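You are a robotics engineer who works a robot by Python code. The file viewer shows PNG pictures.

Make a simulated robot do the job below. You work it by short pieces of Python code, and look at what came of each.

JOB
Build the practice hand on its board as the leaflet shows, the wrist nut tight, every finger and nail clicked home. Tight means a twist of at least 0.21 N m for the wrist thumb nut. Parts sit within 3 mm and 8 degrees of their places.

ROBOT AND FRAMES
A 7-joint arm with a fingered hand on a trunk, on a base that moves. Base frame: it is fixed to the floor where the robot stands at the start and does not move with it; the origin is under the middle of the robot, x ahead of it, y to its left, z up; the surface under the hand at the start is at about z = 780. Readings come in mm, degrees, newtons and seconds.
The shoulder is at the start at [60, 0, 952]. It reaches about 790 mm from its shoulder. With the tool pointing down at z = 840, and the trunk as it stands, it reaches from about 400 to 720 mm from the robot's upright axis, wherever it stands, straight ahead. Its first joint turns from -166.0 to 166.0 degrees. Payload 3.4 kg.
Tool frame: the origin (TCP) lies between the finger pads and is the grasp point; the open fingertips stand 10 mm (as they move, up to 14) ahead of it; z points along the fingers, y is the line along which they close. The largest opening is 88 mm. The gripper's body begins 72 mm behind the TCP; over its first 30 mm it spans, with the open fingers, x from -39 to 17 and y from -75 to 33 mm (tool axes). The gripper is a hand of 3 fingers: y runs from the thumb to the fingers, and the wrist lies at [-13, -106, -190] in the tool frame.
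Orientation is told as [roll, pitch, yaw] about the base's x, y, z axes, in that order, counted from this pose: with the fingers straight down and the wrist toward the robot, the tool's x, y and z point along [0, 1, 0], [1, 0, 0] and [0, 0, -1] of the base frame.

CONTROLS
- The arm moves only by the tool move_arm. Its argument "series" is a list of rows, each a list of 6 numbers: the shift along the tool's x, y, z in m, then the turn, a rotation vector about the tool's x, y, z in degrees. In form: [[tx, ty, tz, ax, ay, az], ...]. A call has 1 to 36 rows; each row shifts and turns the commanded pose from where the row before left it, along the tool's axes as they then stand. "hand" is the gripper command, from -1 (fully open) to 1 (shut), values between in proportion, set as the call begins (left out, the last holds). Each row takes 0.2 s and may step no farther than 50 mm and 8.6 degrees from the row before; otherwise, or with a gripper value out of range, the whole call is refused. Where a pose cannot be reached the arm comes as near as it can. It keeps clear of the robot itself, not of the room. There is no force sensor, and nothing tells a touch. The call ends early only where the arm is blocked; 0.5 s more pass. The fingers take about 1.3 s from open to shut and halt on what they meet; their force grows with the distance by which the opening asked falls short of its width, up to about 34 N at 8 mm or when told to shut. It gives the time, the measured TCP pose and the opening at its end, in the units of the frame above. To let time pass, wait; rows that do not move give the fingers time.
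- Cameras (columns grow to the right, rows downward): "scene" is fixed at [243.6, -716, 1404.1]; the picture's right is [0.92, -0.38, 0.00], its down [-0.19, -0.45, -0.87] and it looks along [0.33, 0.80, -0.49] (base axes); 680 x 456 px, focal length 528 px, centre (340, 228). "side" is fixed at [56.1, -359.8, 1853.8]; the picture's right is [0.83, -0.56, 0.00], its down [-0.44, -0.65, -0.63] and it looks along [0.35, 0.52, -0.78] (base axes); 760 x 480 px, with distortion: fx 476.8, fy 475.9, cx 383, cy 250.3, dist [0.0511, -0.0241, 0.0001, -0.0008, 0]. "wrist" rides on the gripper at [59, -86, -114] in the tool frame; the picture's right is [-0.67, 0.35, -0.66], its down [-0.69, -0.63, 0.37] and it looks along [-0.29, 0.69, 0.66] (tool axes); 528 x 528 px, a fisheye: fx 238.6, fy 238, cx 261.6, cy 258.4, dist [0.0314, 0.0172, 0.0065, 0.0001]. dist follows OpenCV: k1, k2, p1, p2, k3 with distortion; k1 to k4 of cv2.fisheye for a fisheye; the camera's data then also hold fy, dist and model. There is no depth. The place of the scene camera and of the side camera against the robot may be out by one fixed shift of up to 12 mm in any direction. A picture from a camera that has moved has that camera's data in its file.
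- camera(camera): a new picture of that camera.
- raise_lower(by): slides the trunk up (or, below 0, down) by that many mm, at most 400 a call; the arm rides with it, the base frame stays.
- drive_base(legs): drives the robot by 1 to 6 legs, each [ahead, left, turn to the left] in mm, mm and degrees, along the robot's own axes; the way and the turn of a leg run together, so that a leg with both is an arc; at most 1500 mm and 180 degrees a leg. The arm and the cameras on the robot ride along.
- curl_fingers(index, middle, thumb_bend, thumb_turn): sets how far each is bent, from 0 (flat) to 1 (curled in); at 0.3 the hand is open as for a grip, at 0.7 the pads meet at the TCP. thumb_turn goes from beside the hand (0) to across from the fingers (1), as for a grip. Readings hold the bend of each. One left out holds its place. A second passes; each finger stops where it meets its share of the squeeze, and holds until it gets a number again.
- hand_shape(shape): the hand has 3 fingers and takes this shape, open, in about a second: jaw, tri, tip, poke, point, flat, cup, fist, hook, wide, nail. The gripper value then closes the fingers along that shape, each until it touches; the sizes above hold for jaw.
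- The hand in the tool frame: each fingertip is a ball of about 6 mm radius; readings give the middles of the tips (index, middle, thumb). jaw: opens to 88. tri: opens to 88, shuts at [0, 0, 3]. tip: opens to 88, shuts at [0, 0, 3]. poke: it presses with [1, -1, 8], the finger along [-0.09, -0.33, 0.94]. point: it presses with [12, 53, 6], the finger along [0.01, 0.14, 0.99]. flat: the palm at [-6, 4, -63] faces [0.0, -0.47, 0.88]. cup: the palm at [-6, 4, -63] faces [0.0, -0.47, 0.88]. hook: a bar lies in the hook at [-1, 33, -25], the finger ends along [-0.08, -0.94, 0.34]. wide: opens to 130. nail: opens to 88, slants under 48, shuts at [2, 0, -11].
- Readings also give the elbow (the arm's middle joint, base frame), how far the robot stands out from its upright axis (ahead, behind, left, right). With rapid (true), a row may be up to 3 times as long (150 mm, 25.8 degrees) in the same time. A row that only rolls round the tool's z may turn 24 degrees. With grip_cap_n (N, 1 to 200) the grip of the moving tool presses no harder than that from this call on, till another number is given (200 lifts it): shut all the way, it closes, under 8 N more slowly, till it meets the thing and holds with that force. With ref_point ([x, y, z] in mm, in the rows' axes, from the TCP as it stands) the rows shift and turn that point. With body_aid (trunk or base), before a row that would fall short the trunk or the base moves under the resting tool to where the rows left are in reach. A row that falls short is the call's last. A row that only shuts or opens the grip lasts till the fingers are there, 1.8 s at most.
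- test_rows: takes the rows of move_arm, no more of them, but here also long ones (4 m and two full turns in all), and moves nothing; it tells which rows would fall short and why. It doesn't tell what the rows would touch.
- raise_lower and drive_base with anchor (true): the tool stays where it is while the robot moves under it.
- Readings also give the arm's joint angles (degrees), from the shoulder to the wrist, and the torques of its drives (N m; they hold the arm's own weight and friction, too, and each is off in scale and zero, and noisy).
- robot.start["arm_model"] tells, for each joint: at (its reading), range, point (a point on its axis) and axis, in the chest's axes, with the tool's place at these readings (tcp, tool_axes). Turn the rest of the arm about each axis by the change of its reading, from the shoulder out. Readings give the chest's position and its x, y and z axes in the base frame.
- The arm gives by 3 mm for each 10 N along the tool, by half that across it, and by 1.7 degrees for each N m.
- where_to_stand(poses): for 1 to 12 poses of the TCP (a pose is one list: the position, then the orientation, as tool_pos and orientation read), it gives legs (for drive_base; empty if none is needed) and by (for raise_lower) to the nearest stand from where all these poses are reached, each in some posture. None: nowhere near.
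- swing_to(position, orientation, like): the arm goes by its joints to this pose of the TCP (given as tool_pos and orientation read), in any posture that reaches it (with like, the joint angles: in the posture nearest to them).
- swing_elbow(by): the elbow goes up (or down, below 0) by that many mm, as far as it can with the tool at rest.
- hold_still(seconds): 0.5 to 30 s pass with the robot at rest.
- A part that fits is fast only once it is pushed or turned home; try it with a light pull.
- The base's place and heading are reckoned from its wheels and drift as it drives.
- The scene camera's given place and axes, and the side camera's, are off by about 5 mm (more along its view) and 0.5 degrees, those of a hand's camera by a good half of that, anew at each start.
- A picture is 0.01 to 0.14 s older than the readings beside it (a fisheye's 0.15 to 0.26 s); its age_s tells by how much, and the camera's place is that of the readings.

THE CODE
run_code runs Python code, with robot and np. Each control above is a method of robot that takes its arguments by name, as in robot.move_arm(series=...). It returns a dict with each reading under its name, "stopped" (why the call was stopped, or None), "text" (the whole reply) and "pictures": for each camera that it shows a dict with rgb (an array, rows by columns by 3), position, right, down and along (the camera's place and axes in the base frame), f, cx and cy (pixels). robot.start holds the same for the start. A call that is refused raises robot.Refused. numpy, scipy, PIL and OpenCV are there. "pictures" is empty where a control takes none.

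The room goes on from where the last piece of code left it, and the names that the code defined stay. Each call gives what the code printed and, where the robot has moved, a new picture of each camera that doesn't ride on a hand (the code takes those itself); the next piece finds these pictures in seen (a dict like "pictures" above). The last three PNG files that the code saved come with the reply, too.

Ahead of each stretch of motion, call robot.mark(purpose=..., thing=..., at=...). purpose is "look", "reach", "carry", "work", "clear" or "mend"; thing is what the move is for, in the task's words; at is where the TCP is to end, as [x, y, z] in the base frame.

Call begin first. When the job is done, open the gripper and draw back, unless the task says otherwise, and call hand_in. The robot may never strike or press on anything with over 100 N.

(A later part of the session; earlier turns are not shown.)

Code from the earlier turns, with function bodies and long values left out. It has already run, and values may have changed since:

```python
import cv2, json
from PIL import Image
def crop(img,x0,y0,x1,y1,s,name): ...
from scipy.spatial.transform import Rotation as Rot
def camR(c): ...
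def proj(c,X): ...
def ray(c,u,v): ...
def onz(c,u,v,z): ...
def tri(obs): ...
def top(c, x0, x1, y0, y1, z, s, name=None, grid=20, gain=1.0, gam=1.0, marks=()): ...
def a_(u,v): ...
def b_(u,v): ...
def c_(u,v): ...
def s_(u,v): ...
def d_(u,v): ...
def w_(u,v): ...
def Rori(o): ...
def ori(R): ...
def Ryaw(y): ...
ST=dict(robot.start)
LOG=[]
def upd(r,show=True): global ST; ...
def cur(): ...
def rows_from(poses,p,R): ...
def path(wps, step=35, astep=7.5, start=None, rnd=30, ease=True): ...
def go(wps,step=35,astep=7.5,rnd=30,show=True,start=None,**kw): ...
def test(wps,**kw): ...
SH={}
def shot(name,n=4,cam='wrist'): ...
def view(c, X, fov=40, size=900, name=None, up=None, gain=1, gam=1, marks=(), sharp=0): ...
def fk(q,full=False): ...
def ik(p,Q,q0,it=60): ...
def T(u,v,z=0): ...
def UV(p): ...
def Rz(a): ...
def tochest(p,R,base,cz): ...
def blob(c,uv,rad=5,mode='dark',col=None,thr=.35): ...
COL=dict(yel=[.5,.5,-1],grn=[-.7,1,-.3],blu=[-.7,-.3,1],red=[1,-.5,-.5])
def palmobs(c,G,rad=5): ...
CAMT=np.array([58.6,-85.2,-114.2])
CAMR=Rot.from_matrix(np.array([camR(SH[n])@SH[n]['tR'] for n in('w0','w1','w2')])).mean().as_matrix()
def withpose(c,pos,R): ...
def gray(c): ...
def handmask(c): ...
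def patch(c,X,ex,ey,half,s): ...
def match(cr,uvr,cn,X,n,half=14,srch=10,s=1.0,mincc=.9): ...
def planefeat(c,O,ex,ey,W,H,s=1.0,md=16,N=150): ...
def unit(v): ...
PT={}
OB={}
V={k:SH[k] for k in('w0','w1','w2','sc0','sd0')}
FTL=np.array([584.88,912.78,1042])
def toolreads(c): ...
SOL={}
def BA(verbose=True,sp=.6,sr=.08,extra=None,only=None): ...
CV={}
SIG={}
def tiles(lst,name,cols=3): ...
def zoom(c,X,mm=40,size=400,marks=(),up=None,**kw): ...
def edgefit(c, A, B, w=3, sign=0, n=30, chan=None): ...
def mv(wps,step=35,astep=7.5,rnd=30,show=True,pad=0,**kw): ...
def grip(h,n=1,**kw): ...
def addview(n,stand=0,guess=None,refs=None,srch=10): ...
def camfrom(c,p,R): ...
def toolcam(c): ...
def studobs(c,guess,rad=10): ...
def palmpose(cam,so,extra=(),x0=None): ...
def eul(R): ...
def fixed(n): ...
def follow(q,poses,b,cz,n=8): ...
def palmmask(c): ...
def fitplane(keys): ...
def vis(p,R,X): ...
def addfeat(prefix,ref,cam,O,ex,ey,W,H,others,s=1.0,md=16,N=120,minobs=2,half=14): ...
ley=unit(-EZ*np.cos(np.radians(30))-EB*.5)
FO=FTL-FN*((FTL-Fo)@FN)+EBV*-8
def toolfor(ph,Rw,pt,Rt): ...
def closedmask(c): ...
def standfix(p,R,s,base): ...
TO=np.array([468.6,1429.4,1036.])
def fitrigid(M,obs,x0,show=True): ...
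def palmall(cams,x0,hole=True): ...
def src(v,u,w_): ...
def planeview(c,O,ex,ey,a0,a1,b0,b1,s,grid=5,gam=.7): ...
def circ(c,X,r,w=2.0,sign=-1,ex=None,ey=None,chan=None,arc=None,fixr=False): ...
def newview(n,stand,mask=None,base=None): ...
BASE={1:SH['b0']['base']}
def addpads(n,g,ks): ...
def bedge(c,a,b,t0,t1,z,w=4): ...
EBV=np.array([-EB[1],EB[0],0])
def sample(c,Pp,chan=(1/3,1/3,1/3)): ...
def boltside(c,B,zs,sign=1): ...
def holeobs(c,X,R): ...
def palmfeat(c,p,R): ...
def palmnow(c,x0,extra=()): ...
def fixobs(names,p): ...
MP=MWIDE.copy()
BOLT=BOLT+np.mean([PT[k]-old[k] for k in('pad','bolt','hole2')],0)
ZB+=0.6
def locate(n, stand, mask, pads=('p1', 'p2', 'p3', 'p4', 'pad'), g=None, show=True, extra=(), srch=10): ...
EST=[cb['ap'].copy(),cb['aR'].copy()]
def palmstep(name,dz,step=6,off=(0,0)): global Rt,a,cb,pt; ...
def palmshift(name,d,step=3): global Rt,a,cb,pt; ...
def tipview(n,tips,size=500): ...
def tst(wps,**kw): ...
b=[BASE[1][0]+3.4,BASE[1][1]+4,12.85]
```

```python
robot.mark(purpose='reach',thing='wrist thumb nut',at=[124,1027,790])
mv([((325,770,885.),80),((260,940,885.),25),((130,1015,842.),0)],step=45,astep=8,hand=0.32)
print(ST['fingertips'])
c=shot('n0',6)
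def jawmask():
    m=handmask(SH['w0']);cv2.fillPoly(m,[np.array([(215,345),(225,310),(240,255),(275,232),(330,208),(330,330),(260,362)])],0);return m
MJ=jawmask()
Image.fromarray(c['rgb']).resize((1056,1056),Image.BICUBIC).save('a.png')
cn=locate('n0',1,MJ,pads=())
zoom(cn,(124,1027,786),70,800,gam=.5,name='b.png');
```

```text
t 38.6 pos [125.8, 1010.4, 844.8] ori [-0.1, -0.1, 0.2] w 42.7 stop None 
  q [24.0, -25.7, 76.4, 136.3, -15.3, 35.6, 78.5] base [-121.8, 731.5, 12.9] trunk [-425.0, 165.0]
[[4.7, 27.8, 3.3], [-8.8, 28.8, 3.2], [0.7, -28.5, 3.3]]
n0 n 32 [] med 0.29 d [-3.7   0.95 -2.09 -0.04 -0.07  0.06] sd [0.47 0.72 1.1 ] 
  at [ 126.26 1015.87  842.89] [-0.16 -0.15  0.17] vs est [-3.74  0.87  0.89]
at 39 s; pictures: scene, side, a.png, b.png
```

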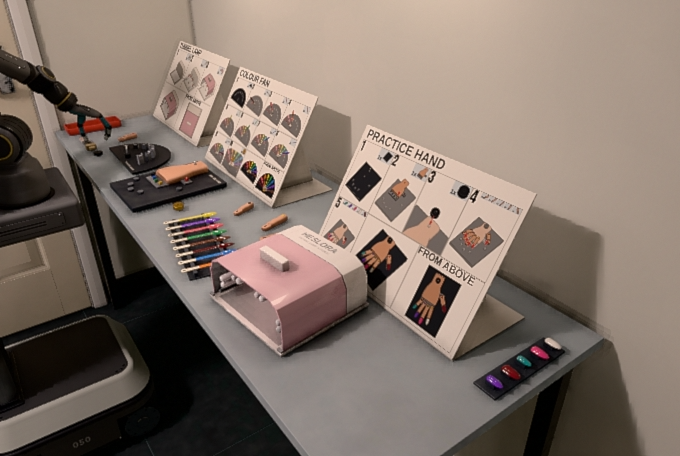

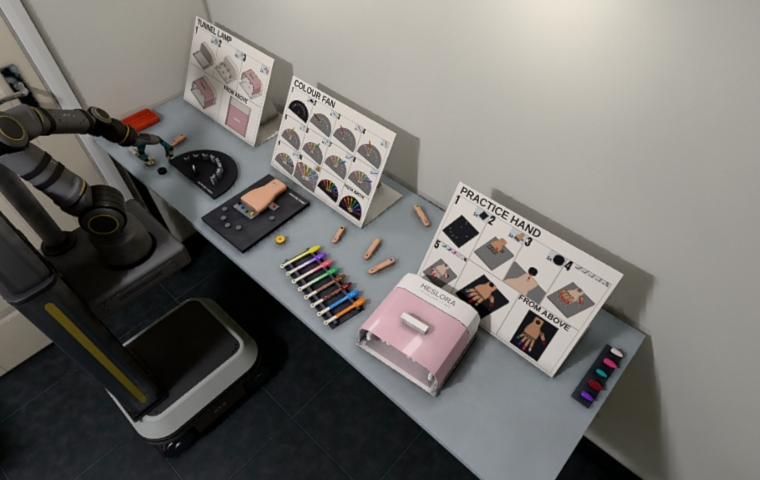

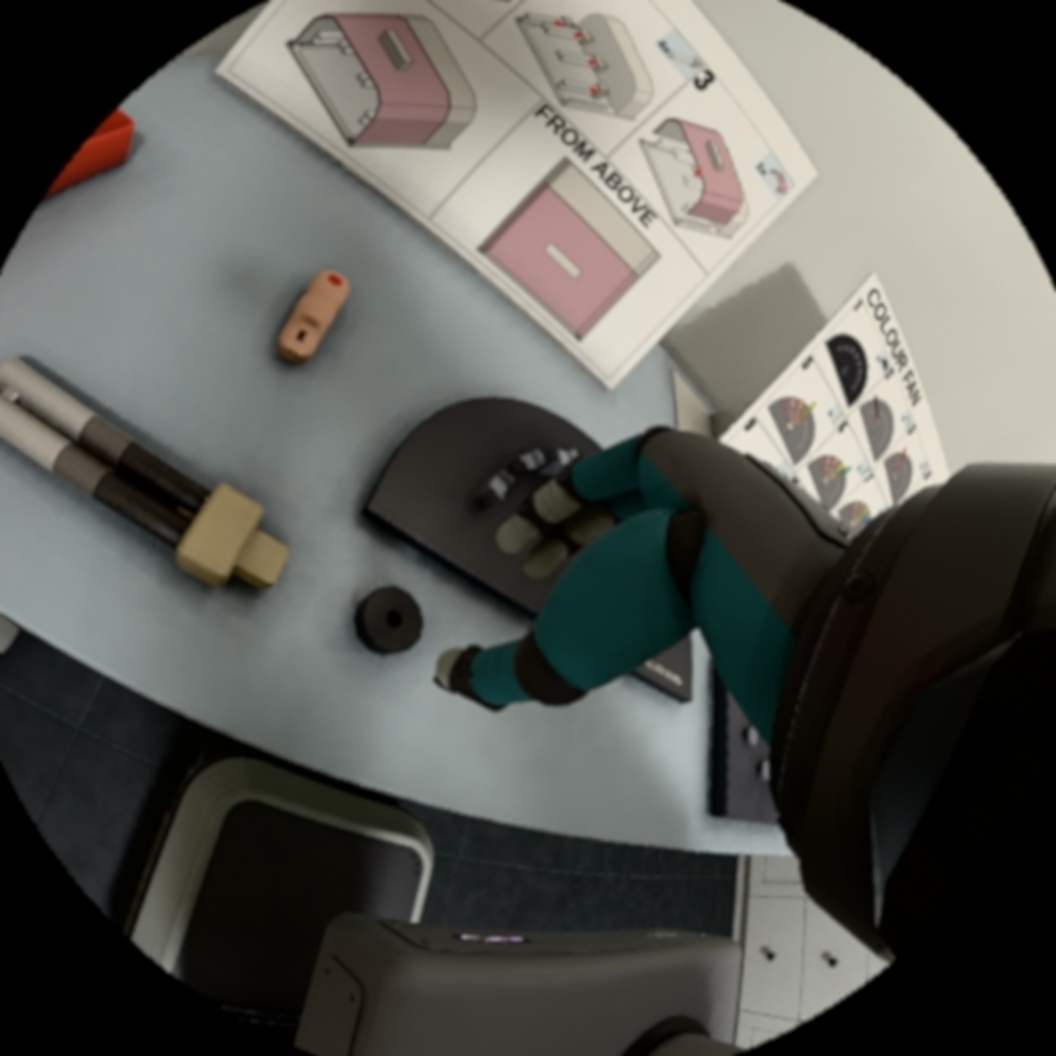

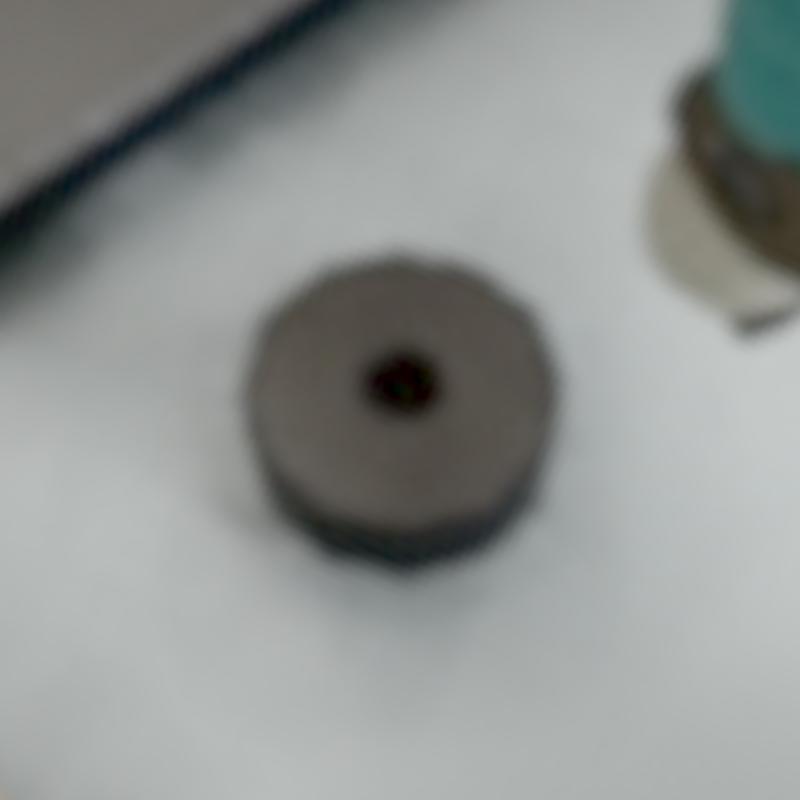

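```python
EXP=np.array([-.8,-2.3,-4.2,0,0,0])
def BA(verbose=True,sp=.9,sr=.15,show=()):
    names=list(V); pk=[k for k in PT if sum(n in names for n in OB[k])>=2]
    stands=sorted({V[n].get('stand',0) for n in names}-{0})
    iv={n:6+6*i for i,n in enumerate(names)}; b=6+6*len(names); ist={s:b+3*i for i,s in enumerate(stands)}; b+=3*len(stands); ip={k:b+3*i for i,k in enumerate(pk)}
    x0=np.zeros(b+3*len(pk))
    for k in pk: x0[ip[k]:ip[k]+3]=PT[k]
    x0[:6]=SOL['ex']
    for n in names: x0[iv[n]:iv[n]+6]=SOL.get(n,np.zeros(6))
    for s in stands: x0[ist[s]:ist[s]+3]=SOL.get(('s',s),np.zeros(3))
    rd={n:toolreads(V[n]) for n in names if V[n].get('model')=='fisheye'}
    lists={n:[k for k in pk if n in OB[k]] for n in names}
    idx={n:np.array([ip[k] for k in lists[n]],int) for n in names}; uvs={n:np.array([OB[k][n] for k in lists[n]]).reshape(-1,2) for n in names}
    sg={n:np.array([SIG.get(k,.25 if k[0] in'LF' else .5) for k in lists[n]]) for n in names}
    def rv(a): return Rot.from_rotvec(np.radians(a)).as_matrix()
    def pose(x,n):
        d=x[iv[n]:iv[n]+6];c=V[n]
        if n in rd:
            p,R=rd[n]; p=p+d[:3];R=rv(d[3:])@R; s=c.get('stand',0)
            if s: e=x[ist[s]:ist[s]+3]; o=np.r_[c['base'][:2],0]; p=o+Rz(e[2])@(p-o)+[e[0],e[1],0]; R=Rz(e[2])@R
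            return withpose(c,p+R@(CAMT+x[:3]),CAMR@rv(x[3:6]).T@R.T),p,R
        return withpose(c,c['position']+d[:3],camR(c)@rv(d[3:]).T),None,None
    def vres(x,n):
        cc=pose(x,n)[0]; X=x[idx[n][:,None]+np.arange(3)]
        e=(proj(cc,X)-uvs[n])/sg[n][:,None]; m=np.linalg.norm(e,axis=1,keepdims=True)
        return (e*np.sqrt(np.log1p((m/2)**2+1e-12)/((m/2)**2+1e-12))).ravel()
    pw=np.zeros(len(x0));xp=np.zeros(len(x0));xp[:6]=EXP; pw[:3]=1/.7;pw[3:6]=1/.3
    for n in names: pw[iv[n]:iv[n]+6]=[1/sp]*3+[1/sr]*3 if n in rd else [1/10]*3+[1/.6]*3
    for s in stands: pw[ist[s]:ist[s]+3]=[1/15,1/15,1/1.5]
    x=x0.copy();lam=1e-5
    def allres(x): return np.concatenate([vres(x,n) for n in names]+[((x-xp)*pw)[:b]])
    for it in range(25):
        r=allres(x);J=np.zeros((len(r),len(x)));o=0
        for n in names:
            r0=vres(x,n);m=len(r0);cols=list(range(iv[n],iv[n]+6))
            if n in rd:
                cols+=list(range(6)); s=V[n].get('stand',0)
                if s: cols+=list(range(ist[s],ist[s]+3))
            for j in cols:
                y=x.copy();y[j]+=1e-4;J[o:o+m,j]=(vres(y,n)-r0)/1e-4
            for a in range(3):
                y=x.copy();y[idx[n]+a]+=1e-4;d=(vres(y,n)-r0)/1e-4
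                J[o+np.arange(m),np.repeat(idx[n]+a,2)]=d
            o+=m
        J[o+np.arange(b),np.arange(b)]=pw[:b]
        H=J.T@J;g=J.T@r
        for t in range(8):
            dx=-np.linalg.solve(H+lam*np.diag(np.diag(H)+1e-3),g)
            if (allres(x+dx)**2).sum()<(r**2).sum(): x=x+dx;lam/=10;break
            lam*=10
        if np.abs(dx).max()<.01: break
    SOL['ex']=x[:6].copy()
    for s in stands: SOL[('s',s)]=x[ist[s]:ist[s]+3].copy()
    old={k:PT[k].copy() for k in pk}
    for k in pk: PT[k]=x[ip[k]:ip[k]+3].copy()
    for n in names:
        SOL[n]=x[iv[n]:iv[n]+6].copy(); cc,p,R=pose(x,n); cc['ap']=p;cc['aR']=R; CV[n]=cc
        e=np.linalg.norm(proj(cc,x[idx[n][:,None]+np.arange(3)])-uvs[n],axis=1)
        if verbose: print(n,SOL[n],'n',len(e),'med px %.2f max %.2f'%(np.median(e),e.max()))
    print('ex',x[:6],[(s,SOL[('s',s)]) for s in stands])
    for k in show: print(k,PT[k],'moved',PT[k]-old[k],{n:round(float(np.linalg.norm(proj(CV[n],PT[k])-OB[k][n])),1) for n in OB[k] if n in names})
    return old
def commit(n):
    V[n]=SH[n]
    for k,uv,s in CV[n]['obs']: OB[k][n]=uv
commit('n0');commit('b10');commit('b6')
To,TN=fitplane([k for k in PT if k[:2]=='Ft']);print(To,TN)
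SCF=fixed('sc1');SDF=fixed('sd1')
TO2=TO-TN*((TO-To)@TN)-EBV*5
print(addfeat('Fu','n0',cn,TO2,-EBV,ley,420,300,{'sc0':(SCF,2),'sd0':(SDF,2),'b0':(CV['b0'],1.5),'b1':(CV['b1'],1.5),'b2':(CV['b2'],1.5),'b3':(CV['b3'],1.5),'b10':(CV['b10'],1.5)},md=20,minobs=3))
print(addfeat('Fv','n0',cn,FO,-EBV,ley,420,300,{'sc0':(SCF,2),'sd0':(SDF,2),'b0':(CV['b0'],1.5)},md=20,minobs=3))
PT['tdot']=np.array([238,1150,795.]);OB['tdot']={'n0':blob(SH['n0'],(167,139.5),4,'col',COL['red'])}
for n in('b0','b2'):
    print(n,proj(CV[n],PT['tdot']))
OB['tdot']['sd0']=blob(SDF,(90+553/6-.5,95+241/6-.5),2,'col',[0,-1,0]);PT['tdot']=tri([(CV[n],*uv) for n,uv in OB['tdot'].items()])[0]
OB['nut']={};
old=BA(show=('tdot','bolt','pad','p1','p2','p3','p4','hole2'))
BOLT=BOLT+np.mean([PT[k]-old[k] for k in('pad','bolt','hole2')],0);ZB+=np.mean([PT[k][2]-old[k][2] for k in('pad','p3','p4')]);print(BOLT,ZB)
cn=CV['n0']
for z in(786,788,790,792): print(z,circ(cn,onz(cn,*blob(SH['n0'],(197,309),5),z),3.2,1.5,sign=1))
tiles([planeview(c,np.array([124,1027,789.]),np.array([0,-1,0.]),np.array([1,0,0.]),-30,30,-30,30,8,5,gam=.5) for c in(cn,CV['b0'],CV['b2'],CV['b10'],fixed('sd13'),fixed('sc13'))],'a.png',3)
```

```text
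[ 457.09 1171.62  920.69] [-0.84 -0.21  0.5 ]
38
21
b0 [152.31  87.81]
b2 [264.91 110.05]
w0 [ 0.59  0.07  0.47 -0.04 -0.07  0.05] n 76 med px 0.08 max 9.91
w1 [ 0.23 -0.29  0.26  0.1   0.07 -0.09] n 76 med px 0.06 max 0.44
w2 [-0.34  0.1  -0.03 -0.   -0.01  0.05] n 49 med px 0.04 max 0.92
sc0 [-7.49 -6.91 -4.51  0.15  0.02 -0.01] n 279 med px 0.07 max 3.73
sd0 [-0.6  -3.27 -3.08 -0.02 -0.18  0.09] n 278 med px 0.06 max 1.51
w3 [0.18 0.22 0.15 0.05 0.   0.05] n 38 med px 0.03 max 0.42
w4 [-0.05  0.35 -0.26 -0.01  0.02  0.05] n 35 med px 0.03 max 0.25
w5 [-0.55 -0.38 -0.33  0.03 -0.01 -0.04] n 43 med px 0.03 max 0.18
b0 [ 0.23  0.52 -0.53 -0.07  0.06  0.07] n 124 med px 0.06 max 0.32
b1 [ 0.64 -0.56 -0.52 -0.11 -0.1   0.03] n 61 med px 0.07 max 0.29
b2 [ 1.2  -0.18  0.43  0.05 -0.02  0.14] n 86 med px 0.06 max 0.26
b3 [-0.04  0.42  1.15  0.02  0.08  0.1 ] n 75 med px 0.06 max 0.24
b4 [ 0.1   0.61 -0.13 -0.01  0.07  0.09] n 39 med px 0.06 max 0.26
b5 [-1.52 -0.32 -0.42  0.03  0.05 -0.37] n 37 med px 0.10 max 0.35
n0 [-0.8   0.   -0.33 -0.09 -0.02  0.03] n 92 med px 0.07 max 0.35
b10 [-0.08 -0.26 -0.56  0.01 -0.01 -0.02] n 53 med px 0.07 max 0.30
b6 [ 0.27 -0.22  0.7   0.14 -0.18 -0.18] n 34 med px 0.08 max 0.23
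ex [-0.71 -2.34 -4.27  0.02 -0.19  0.27] [(1, array([ 3.86,  3.61, -0.07]))]
tdot [ 241.32 1161.69  795.68] moved [ 2.74 -2.59  1.84] {'n0': 0.1, 'sd0': 0.2}
bolt [387.58 729.26 833.35] moved [ 1.39 -2.13  1.73] {'b1': 0.1, 'sc0': 0.6, 'sd0': 0.4}
pad [326.02 625.45 804.46] moved [ 1.05 -1.73  2.08] {'sc0': 0.1, 'sd0': 0.2, 'b1': 0.2, 'b2': 0.1, 'b3': 0.0, 'b4': 0.1, 'b5': 0.2, 'b10': 0.1, 'b6': 0.1}
p1 [224.76 737.45 804.76] moved [ 1.7  -1.83  1.92] {'sc0': 0.1, 'sd0': 0.2, 'b5': 0.1, 'b10': 0.1, 'b6': 0.1}
p2 [207.76 705.17 804.59] moved [ 1.63 -1.56  1.95] {'sc0': 0.0, 'sd0': 0.1, 'b0': 0.1, 'b5': 0.1, 'b10': 0.0, 'b6': 0.0}
p3 [206.25 671.44 804.37] moved [ 1.59 -1.5   1.96] {'sc0': 0.3, 'sd0': 0.1, 'b0': 0.2, 'b1': 0.1, 'b2': 0.1, 'b3': 0.1, 'b4': 0.0, 'b5': 0.1, 'b10': 0.1, 'b6': 0.1}
p4 [228.7  644.45 804.37] moved [ 1.44 -1.5   2.04] {'sc0': 0.1, 'sd0': 0.1, 'b0': 0.3, 'b1': 0.1, 'b2': 0.1, 'b3': 0.1, 'b4': 0.0, 'b5': 0.1, 'b10': 0.1, 'b6': 0.0}
hole2 [326.89 696.7  832.8 ] moved [ 1.32 -1.95  1.97] {'b1': 0.1, 'b2': 0.1, 'sc0': 0.2, 'sd0': 0.1, 'b3': 0.1}
[387.2  729.21 833.2 ] 797.9257356068985
786 (array([ 129.47, 1023.93,  786.  ]), np.float64(3.7316295794264476), 0.06336780692168786)
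788 (array([ 128.48, 1024.48,  788.  ]), np.float64(3.6864299877730273), 0.06825460342064127)
790 (array([ 127.49, 1025.03,  790.  ]), np.float64(3.645721032559051), 0.0649809623063784)
792 (array([ 126.49, 1025.58,  792.  ]), np.float64(3.6027376511997176), 0.06682089757774068)
at 39 s; pictures: a.png
```

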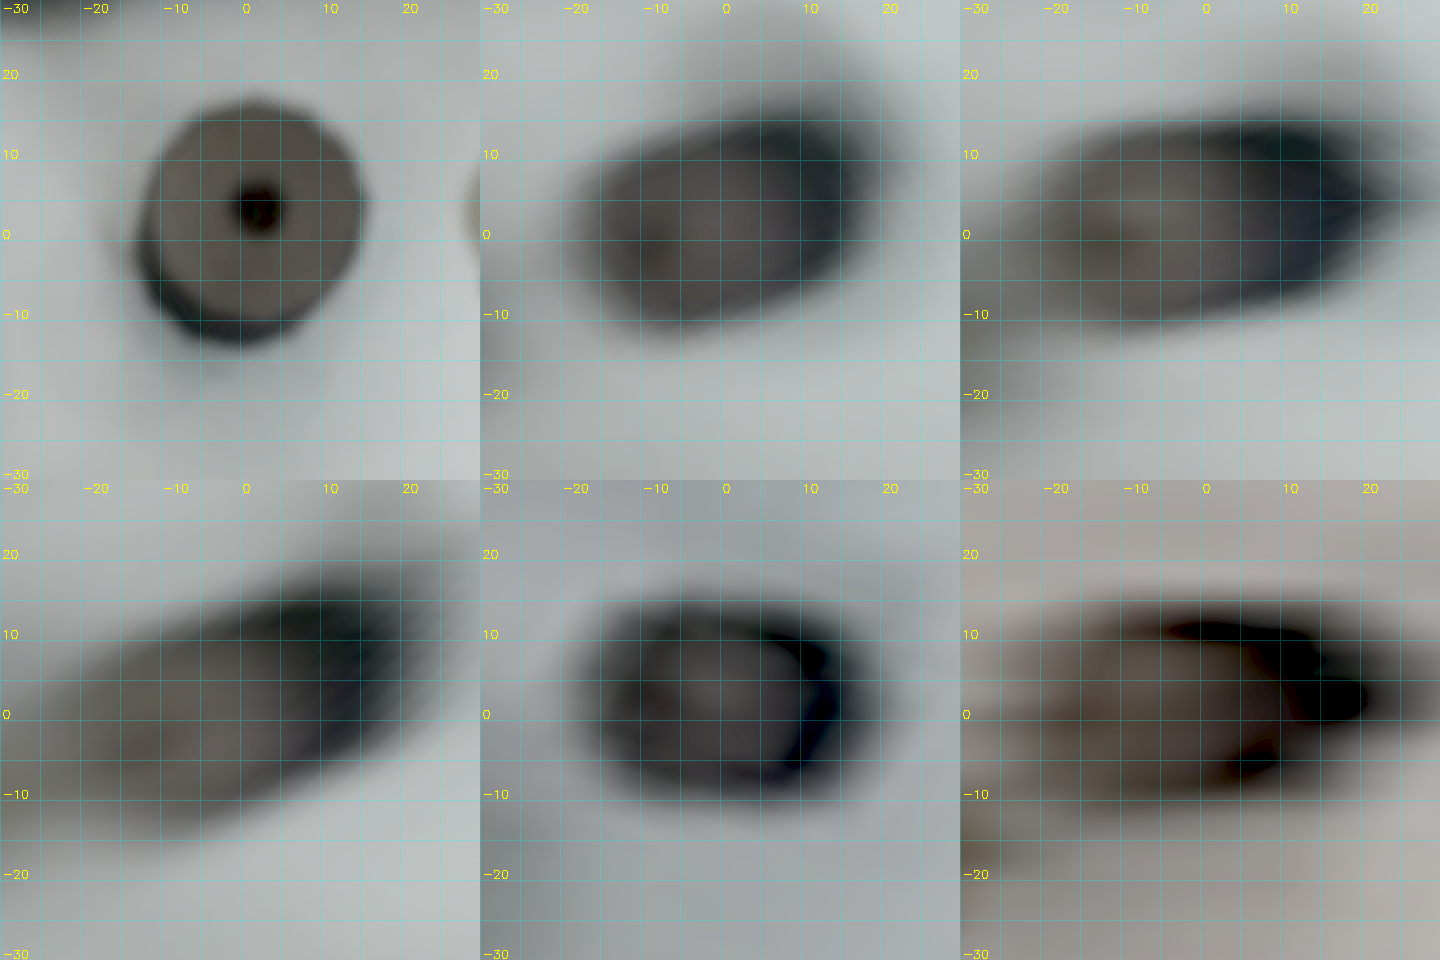

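```python
print(PT['hole'],PT['yel'],PT['ynut'])
X0=onz(cn,305.5,193.5,782);print(X0)
Z=[zoom(c,X0,60,400,gam=.8) for c in(cn,CV['b0'],fixed('sd13'))]+[zoom(c,(125.5,1026,790),60,400,gam=.5) for c in(CV['b3'],CV['b10'],fixed('sc13'))]+[zoom(c,PT['ynut']-[0,0,4],60,400,gam=.8) for c in(CV['b0'],fixed('sc13'),fixed('sd13'))]
tiles([z['im'] for z in Z],'a.png',3)
```

```text
[ 521.75 -200.5   804.39] [466.04 -92.85 792.98] [311.58 546.26 793.49]
[436.4  978.34 782.  ]
at 39 s; pictures: a.png
```

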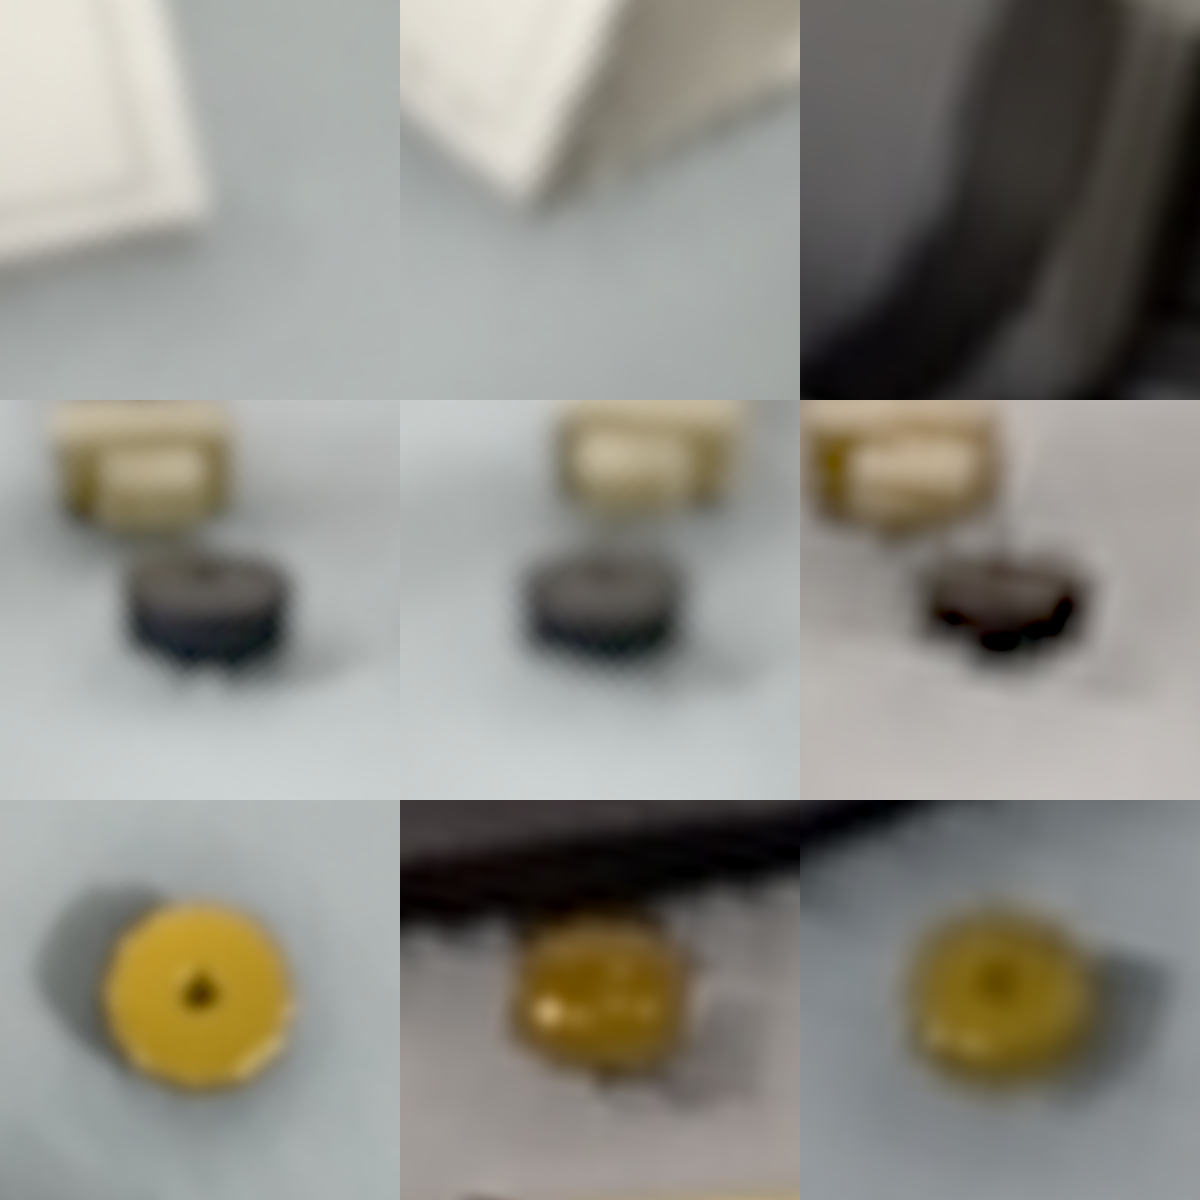

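```python
print(tri([(Z[0],212,217),(Z[1],127,207)]))
EST=[cn['ap'].copy(),cn['aR'].copy()];print(EST[0],ori(EST[1]))
mv([((125.5,1028,815),0),((125.5,1028.2,793.6),0)],step=16,rnd=8)
shot('n1',6);c1=locate('n1',1,MJ,pads=())
grip(1,grip_cap_n=20)
shot('n2',6);c2=locate('n2',1,MJ,pads=())
tiles([zoom(c,(125.3,1026.2,792),70,700,gam=.5,marks=[(125.3,1026.2,794.5)])['im'] for c in(c1,c2)],'a.png',2)
```

```text
(array([424.87, 979.16, 784.14]), [0.24, 0.24])
[ 129.63 1014.57  844.65] [-0.22 -0.1   0.15]
t 41.1 pos [123.0, 1025.2, 794.7] ori [0.3, 0.1, -0.1] w 42.7 stop None 
  q [46.1, -23.0, 102.7, 136.0, -26.3, 29.3, 95.3] base [-121.8, 731.5, 12.9] trunk [-425.0, 165.0]
n1 n 79 [] med 0.09 d [-1.28  0.57 -1.05 -0.    0.07  0.1 ] sd [0.31 0.31 0.53] 
  at [ 125.65 1028.62  793.94] [ 0.27  0.14 -0.08] vs est [0.15 0.42 0.34]
t 42.8 pos [123.2, 1025.2, 794.8] ori [0.3, 0.1, -0.1] w 21.0 stop None 
  q [46.1, -23.0, 102.7, 136.0, -26.3, 29.3, 95.3] base [-121.8, 731.5, 12.9] trunk [-425.0, 165.0]
  tips [[3.5, 14.8, 3.5], [-9.7, 16.7, 2.4], [1.3, -13.8, 1.6]] bend [0.62, 0.61, 0.61, 1.0]
n2 n 78 [] med 0.08 d [-0.58  0.48 -0.71  0.    0.07  0.1 ] sd [0.31 0.31 0.52] 
  at [ 126.54 1028.53  794.37] [ 0.28  0.14 -0.1 ] vs est [ 0.89 -0.09  0.43]
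at 43 s; pictures: scene, side, a.png
```

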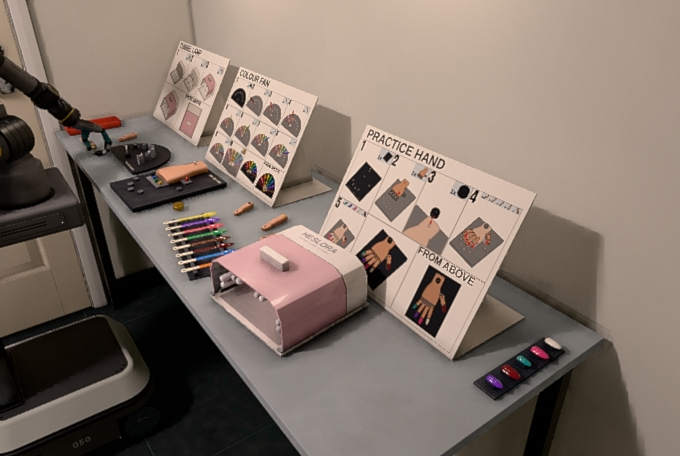

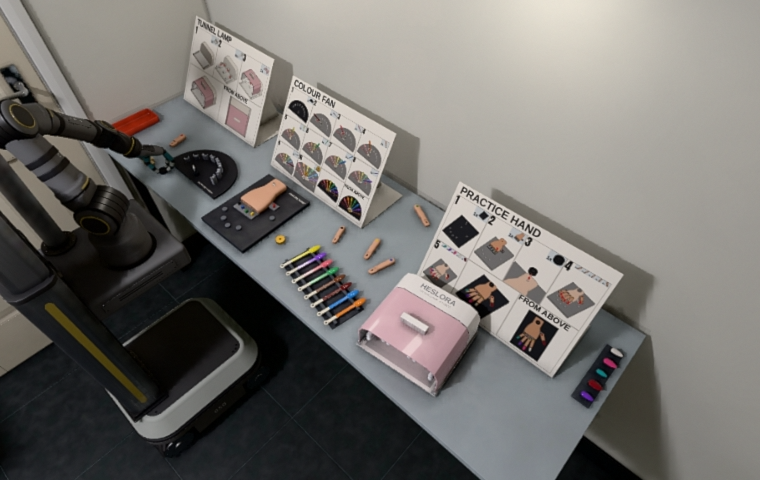

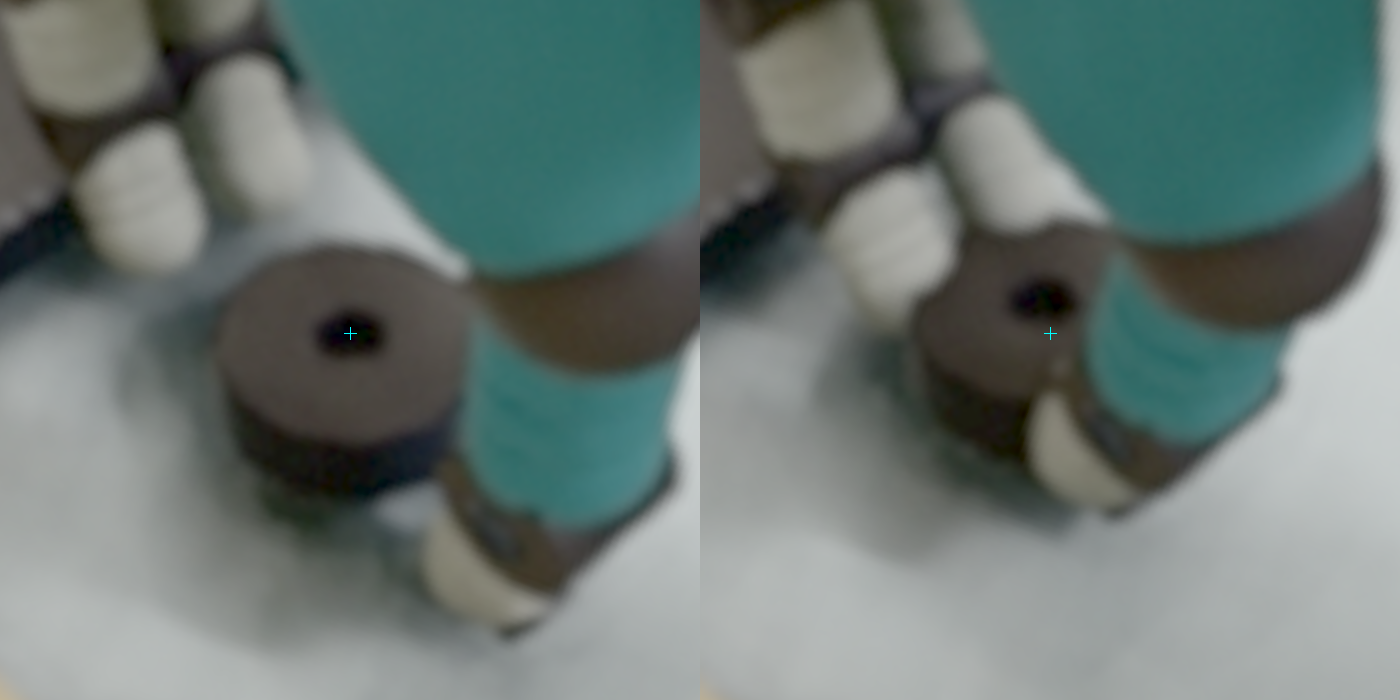

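```python
out=[]
for n,tips in(('n1',SH['n1']['tips']),('n2',SH['n2']['tips'])):
    tc=toolcam(SH[n]);v=zoom(tc,(-2,0,2),60,750,up=(0,0,-1),gam=.5,sharp=1);im=v['im']
    for t in tips:
        q=proj(v,t);cv2.circle(im,(int(q[0]),int(q[1])),int(6*v['f']/np.linalg.norm(t-tc['position'])),(0,255,255),1)
    out.append(im)
tiles(out,'a.png',2)
shot('sc14',6,'scene');shot('sd14',6,'side')
tiles([zoom(fixed(n),(125.3,1026.2,792),100,500,gam=.7,marks=[(125.3,1026.2,794.5)])['im'] for n in('sc13','sc14','sd14')],'b.png',3)
```

```text
at 43 s; pictures: a.png, b.png
```

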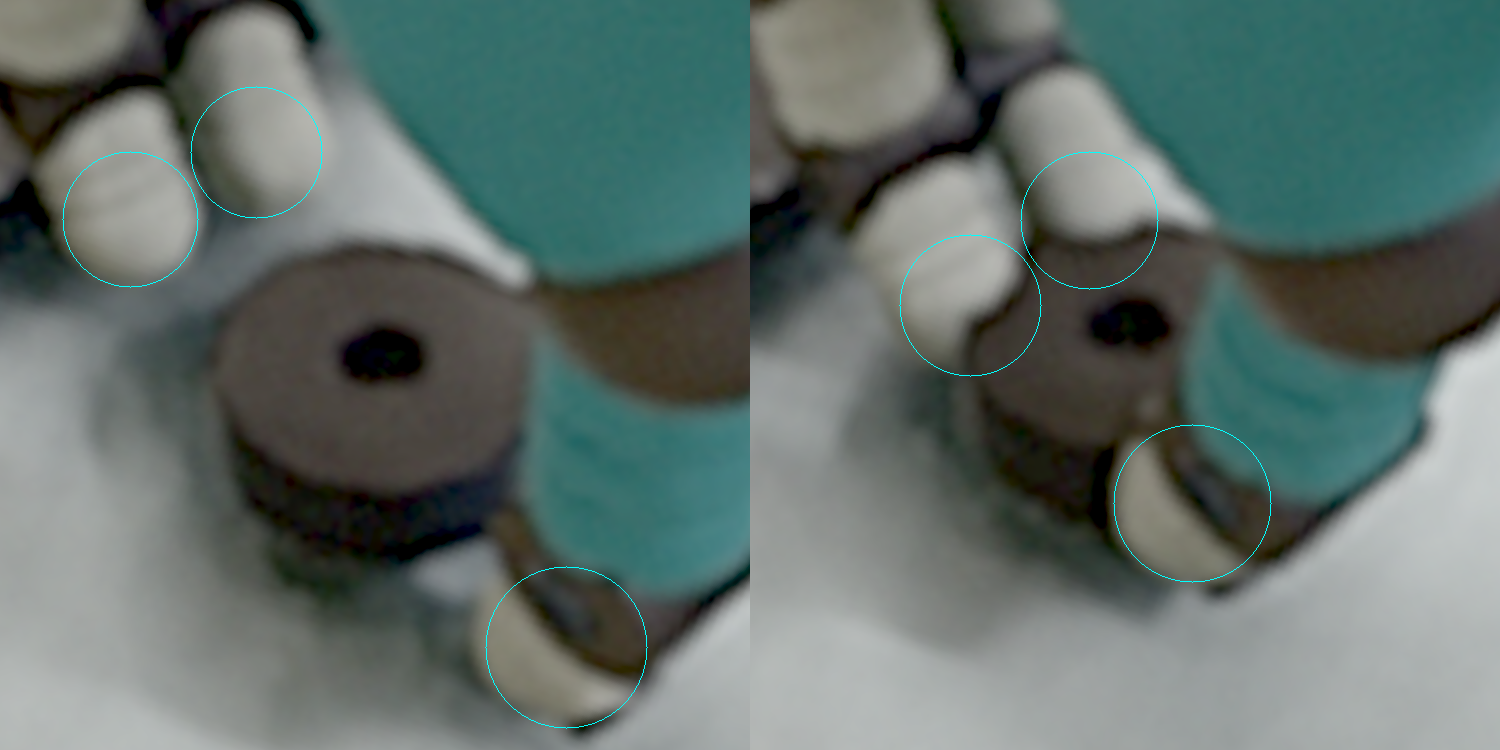

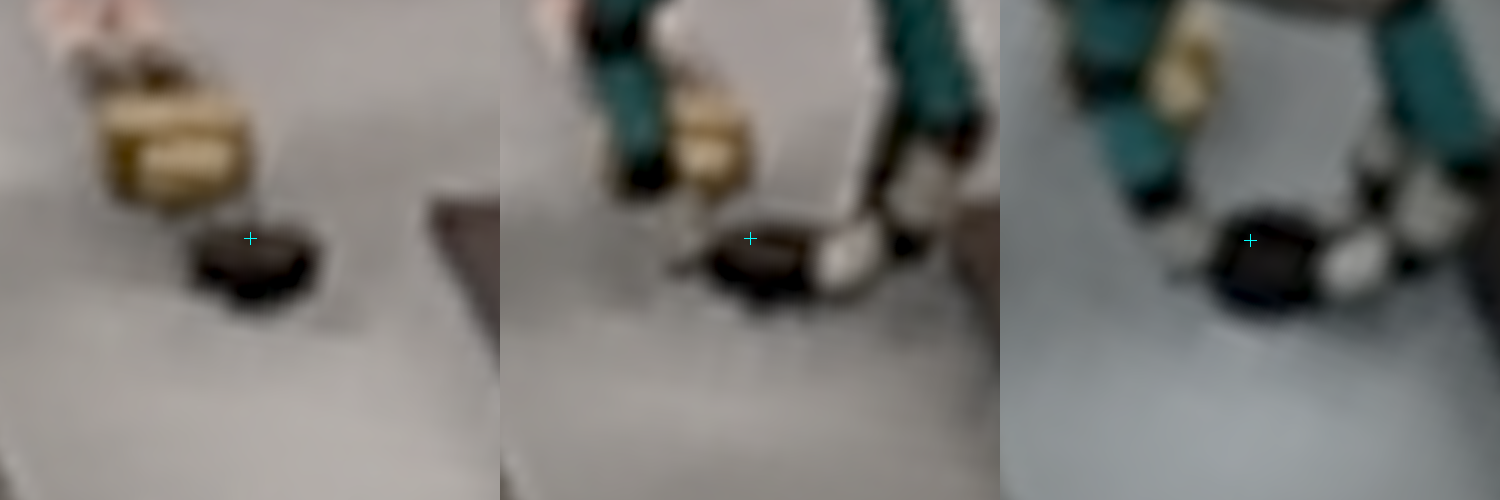

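```python
def nutfit(c,X,show=True):
    Xc,r,e=circ(c,onz(c,*blob(c,proj(c,X),7),X[2]),3.3,1.5,sign=1)
    if show: print('hole',Xc,round(r,2),round(e,2))
    return Xc
h1=nutfit(c1,np.array([125.3,1026.2,794.5]));h2=nutfit(c2,np.array([128.5,1026,794.5]))
NT=c2['aR'].T@(h2-c2['ap']);print('nut top in tool',NT, c1['aR'].T@(h1-c1['ap']))
def longrows(wps):
    return rows_from([(np.array(p,float),Ryaw(y)) for p,y in wps],*EST)
for Y0 in(130,150,170):
    wp=[((126,1028,850),0),((260,940,880),40),((380,760,870),Y0-20),(BOLT+[0,0,25],Y0),(BOLT+[0,0,8],Y0)]+[(BOLT+[0,0,8],y) for y in range(Y0-20,-171,-20)]
    r=robot.test_rows(series=longrows(wp));print(Y0,[w[1] for w in wp],r['text'].split('\n')[0])
```

```text
hole [ 125.05 1026.25  794.5 ] 3.6 0.08
hole [ 129.2  1024.28  794.5 ] 3.65 0.11
nut top in tool [-4.25  2.67 -0.16] [-2.38 -0.6  -0.57]
130 [0, 40, 110, 130, 130, 110, 90, 70, 50, 30, 10, -10, -30, -50, -70, -90, -110, -130, -150, -170] every row is in reach
150 [0, 40, 130, 150, 150, 130, 110, 90, 70, 50, 30, 10, -10, -30, -50, -70, -90, -110, -130, -150, -170] every row is in reach
170 [0, 40, 150, 170, 170, 150, 130, 110, 90, 70, 50, 30, 10, -10, -30, -50, -70, -90, -110, -130, -150, -170] would fall short: row 4 (row 4: joint 6 at its end (1 is at the shoulder); short by 15.0 mm and 9.0 degrees; another posture of the arm reaches the last pose; with body_aid the robot looks for a place from which the rows are in reach)
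at 43 s; pictures: scene, side
```

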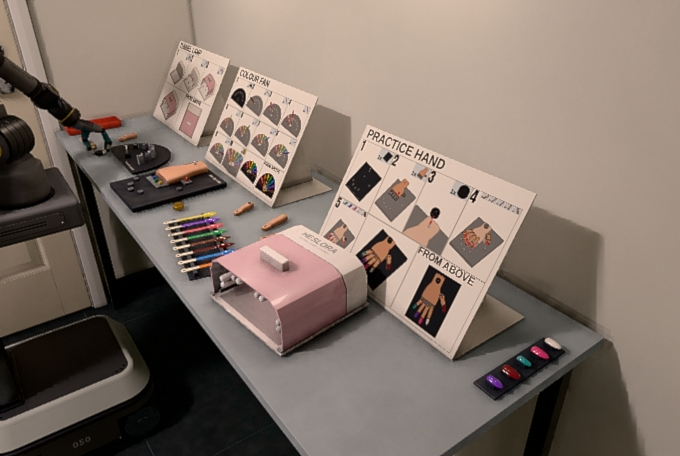

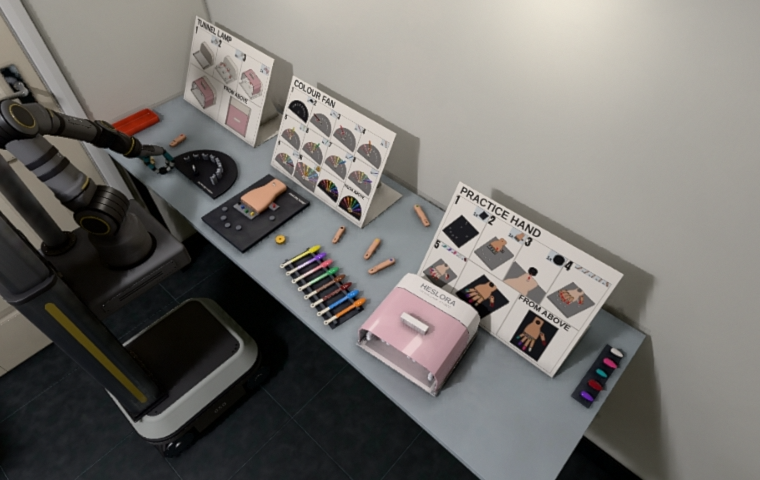

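```python
Y0=140;R_=Ryaw(Y0)
tp=BOLT+[0,0,11+12]-R_@NT-9*R_[:,0]
robot.mark(purpose='carry',thing='wrist thumb nut',at=[float(v) for v in BOLT+[0,0,8]-R_@NT])
mv([((128,1026,850),0),((260,940,880),40),((365,775,880),Y0-20),(tp,Y0)],step=40,astep=8)
print(ST['fingertips'])
c=shot('n3',6);shot('sc15',4,'scene');shot('sd15',4,'side')
Image.fromarray(c['rgb']).resize((1056,1056),Image.BICUBIC).save('a.png')
c3=locate('n3',1,MJ)
tiles([zoom(c3,BOLT+[0,0,8],70,700,gam=.6,marks=[BOLT,c3['ap']+c3['aR']@NT])['im'],zoom(fixed('sc15'),BOLT+[0,0,8],100,700,gam=.7,marks=[BOLT,c3['ap']+c3['aR']@NT])['im']],'b.png',2)
```

```text
t 48.4 pos [389.3, 726.4, 856.6] ori [0.0, 0.1, 139.8] w 18.4 stop None 
  q [9.9, 56.8, -26.2, 46.5, 37.9, 113.9, -153.5] base [-121.8, 731.5, 12.9] trunk [-425.0, 165.0]
[[4.8, 13.9, 2.3], [-10.2, 15.5, 3.3], [-0.1, -13.9, 2.1]]
n3 n 7 ['p1', 'p2'] med 0.51 d [ 0.39 -0.76  0.02  0.19 -0.14 -0.1 ] sd [0.42 0.28 0.34] 
  at [393.33 728.82 856.08] [ -0.26   0.04 139.55] vs est [ 1.03 -2.32  0.04]
at 48 s; pictures: scene, side, a.png, b.png
```

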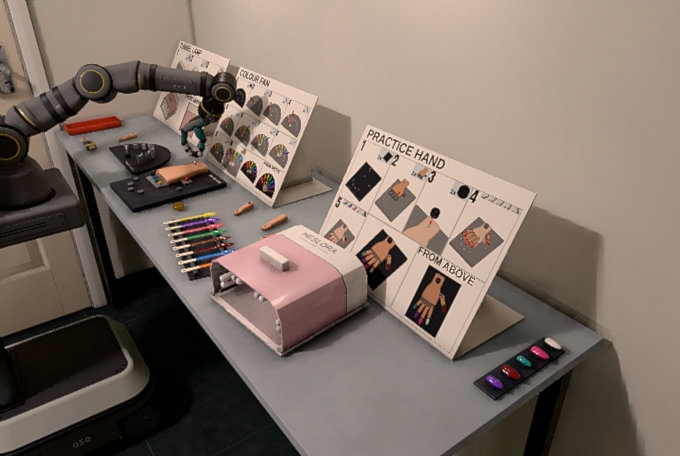

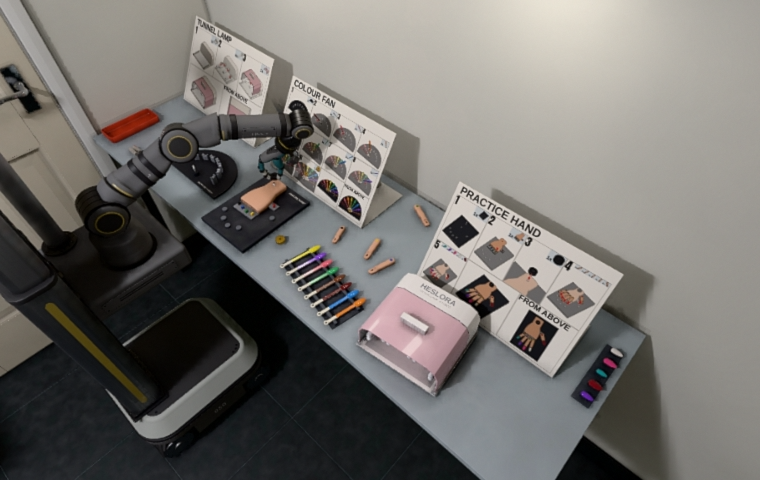

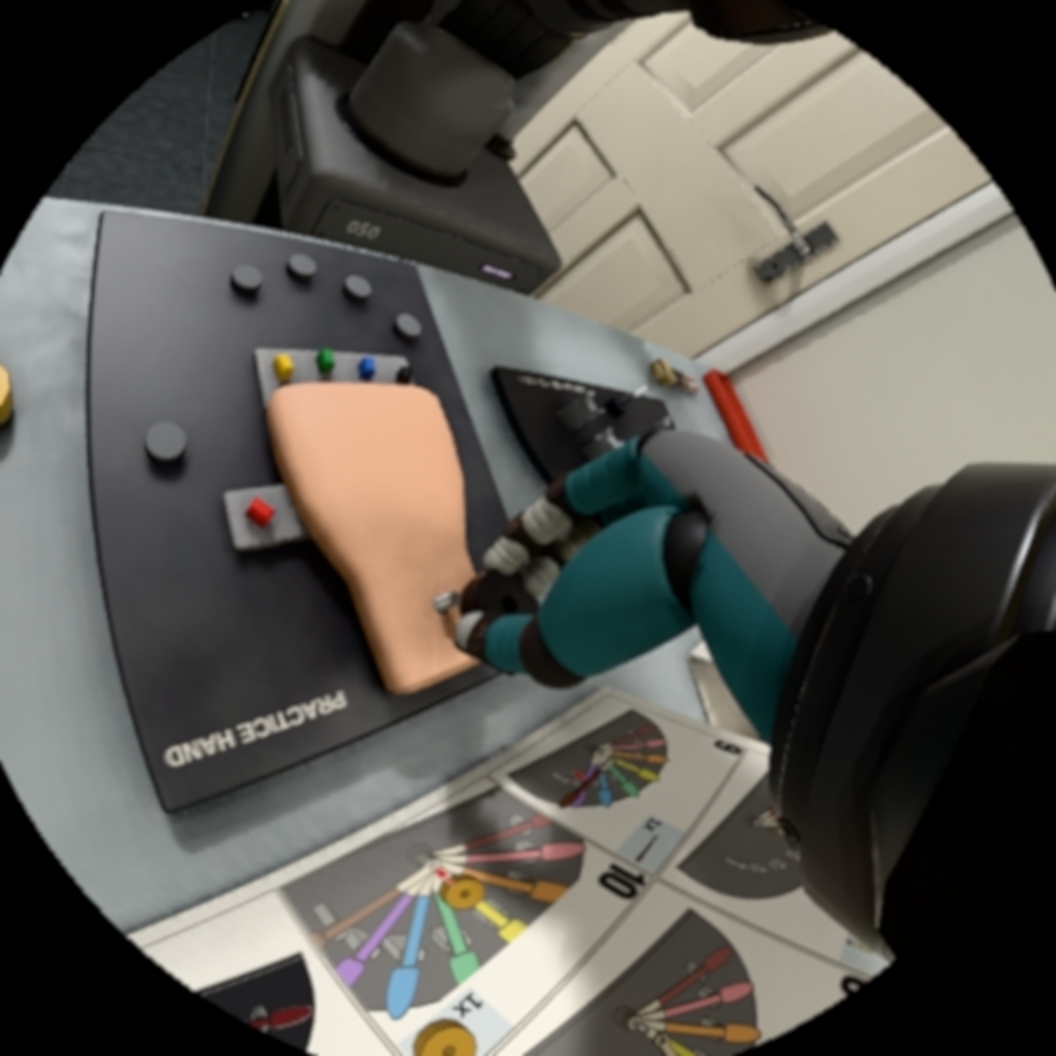

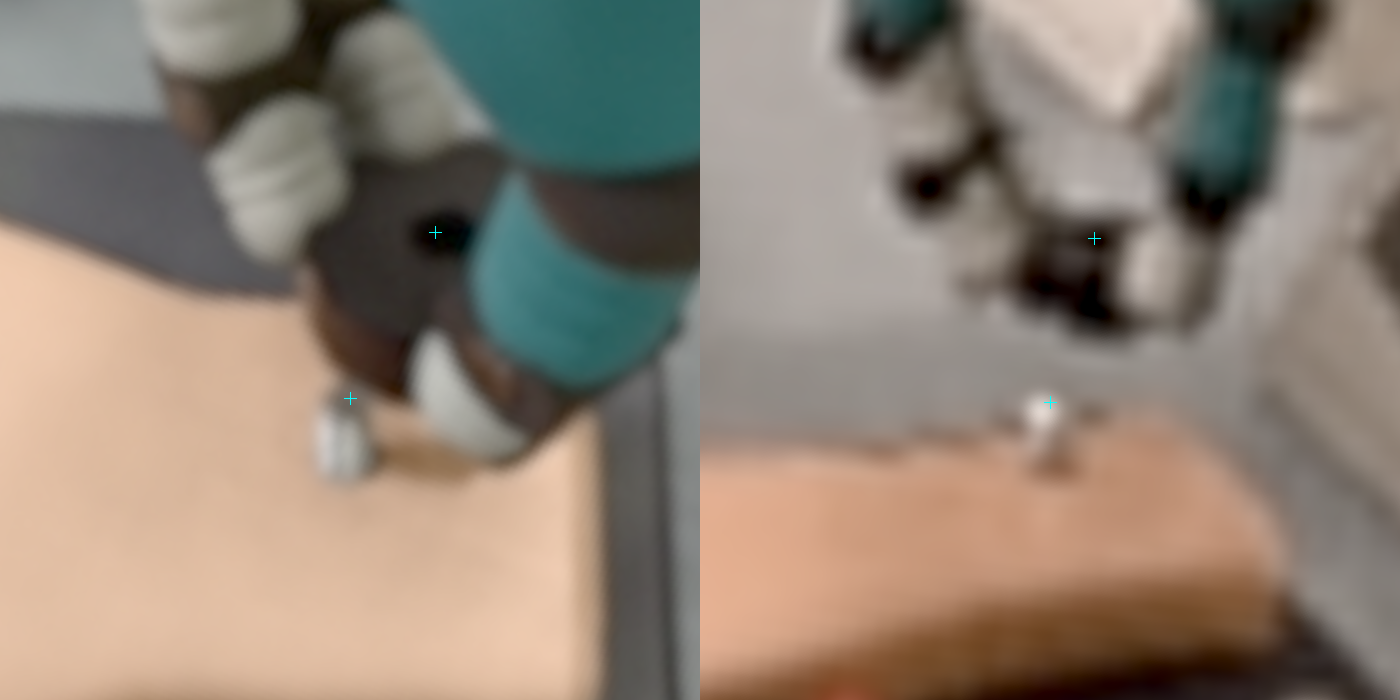

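```python
def ring(X,r,R=np.eye(3)): an=np.linspace(0,2*np.pi,60); return X+r*(np.cos(an)[:,None]*R[:,0]+np.sin(an)[:,None]*R[:,1])
def drawl(v,Pp,col=(0,255,255),closed=False): cv2.polylines(v['im'],[np.round(proj(v,np.array(Pp))*8).astype(np.int32)],closed,col,1,cv2.LINE_AA,3)
out=[]
for n,X in(('n1',np.array([-2.38,-.6,-.57])),('n2',NT),('n3',NT+[-.7,-.3,0])):
    v=zoom(toolcam(SH[n]),(-2,0,3),42,600,up=(0,0,-1),gam=.45,sharp=1)
    drawl(v,ring(X,3.5));drawl(v,ring(X,12.8));drawl(v,ring(X+[0,0,9],12.8),(255,255,0));out.append(v['im'])
tiles(out,'a.png',3)
for k in('p1','p2','p3','p4','pad'): print(k,circ(c3,PT[k],7.9,2.5))
Fo,FN=fitplane([k for k in PT if k[0]=='F' and k[1] not in 'tu']);FO=FTL-FN*((FTL-Fo)@FN)+EBV*-8;SCF=fixed('sc1');SDF=fixed('sd1')
oth={'sc0':(SCF,1.5),'sd0':(SDF,1.5)};oth.update({n:(CV[n],1.0) for n in('b1','b2','b3','b5','b6','b10')})
print(addfeat('Fg','n3',c3,FO,-EBV,ley,420,300,oth,md=12,minobs=3,half=12))
```

```text
p1 (array([224.96, 737.22, 804.76]), np.float64(7.843360993182928), 0.25782375286111936)
p2 (array([208.04, 705.03, 804.59]), np.float64(7.859780291379795), 0.14539690969635366)
p3 (array([206.64, 671.3 , 804.37]), np.float64(7.642677224665965), 0.39635501952426244)
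p4 (array([229.74, 644.6 , 804.37]), np.float64(6.77089772525816), 0.38833059415012094)
pad (array([326.14, 625.55, 804.46]), np.float64(7.329326244547308), 0.18021982380827772)
25
at 48 s; pictures: a.png
```

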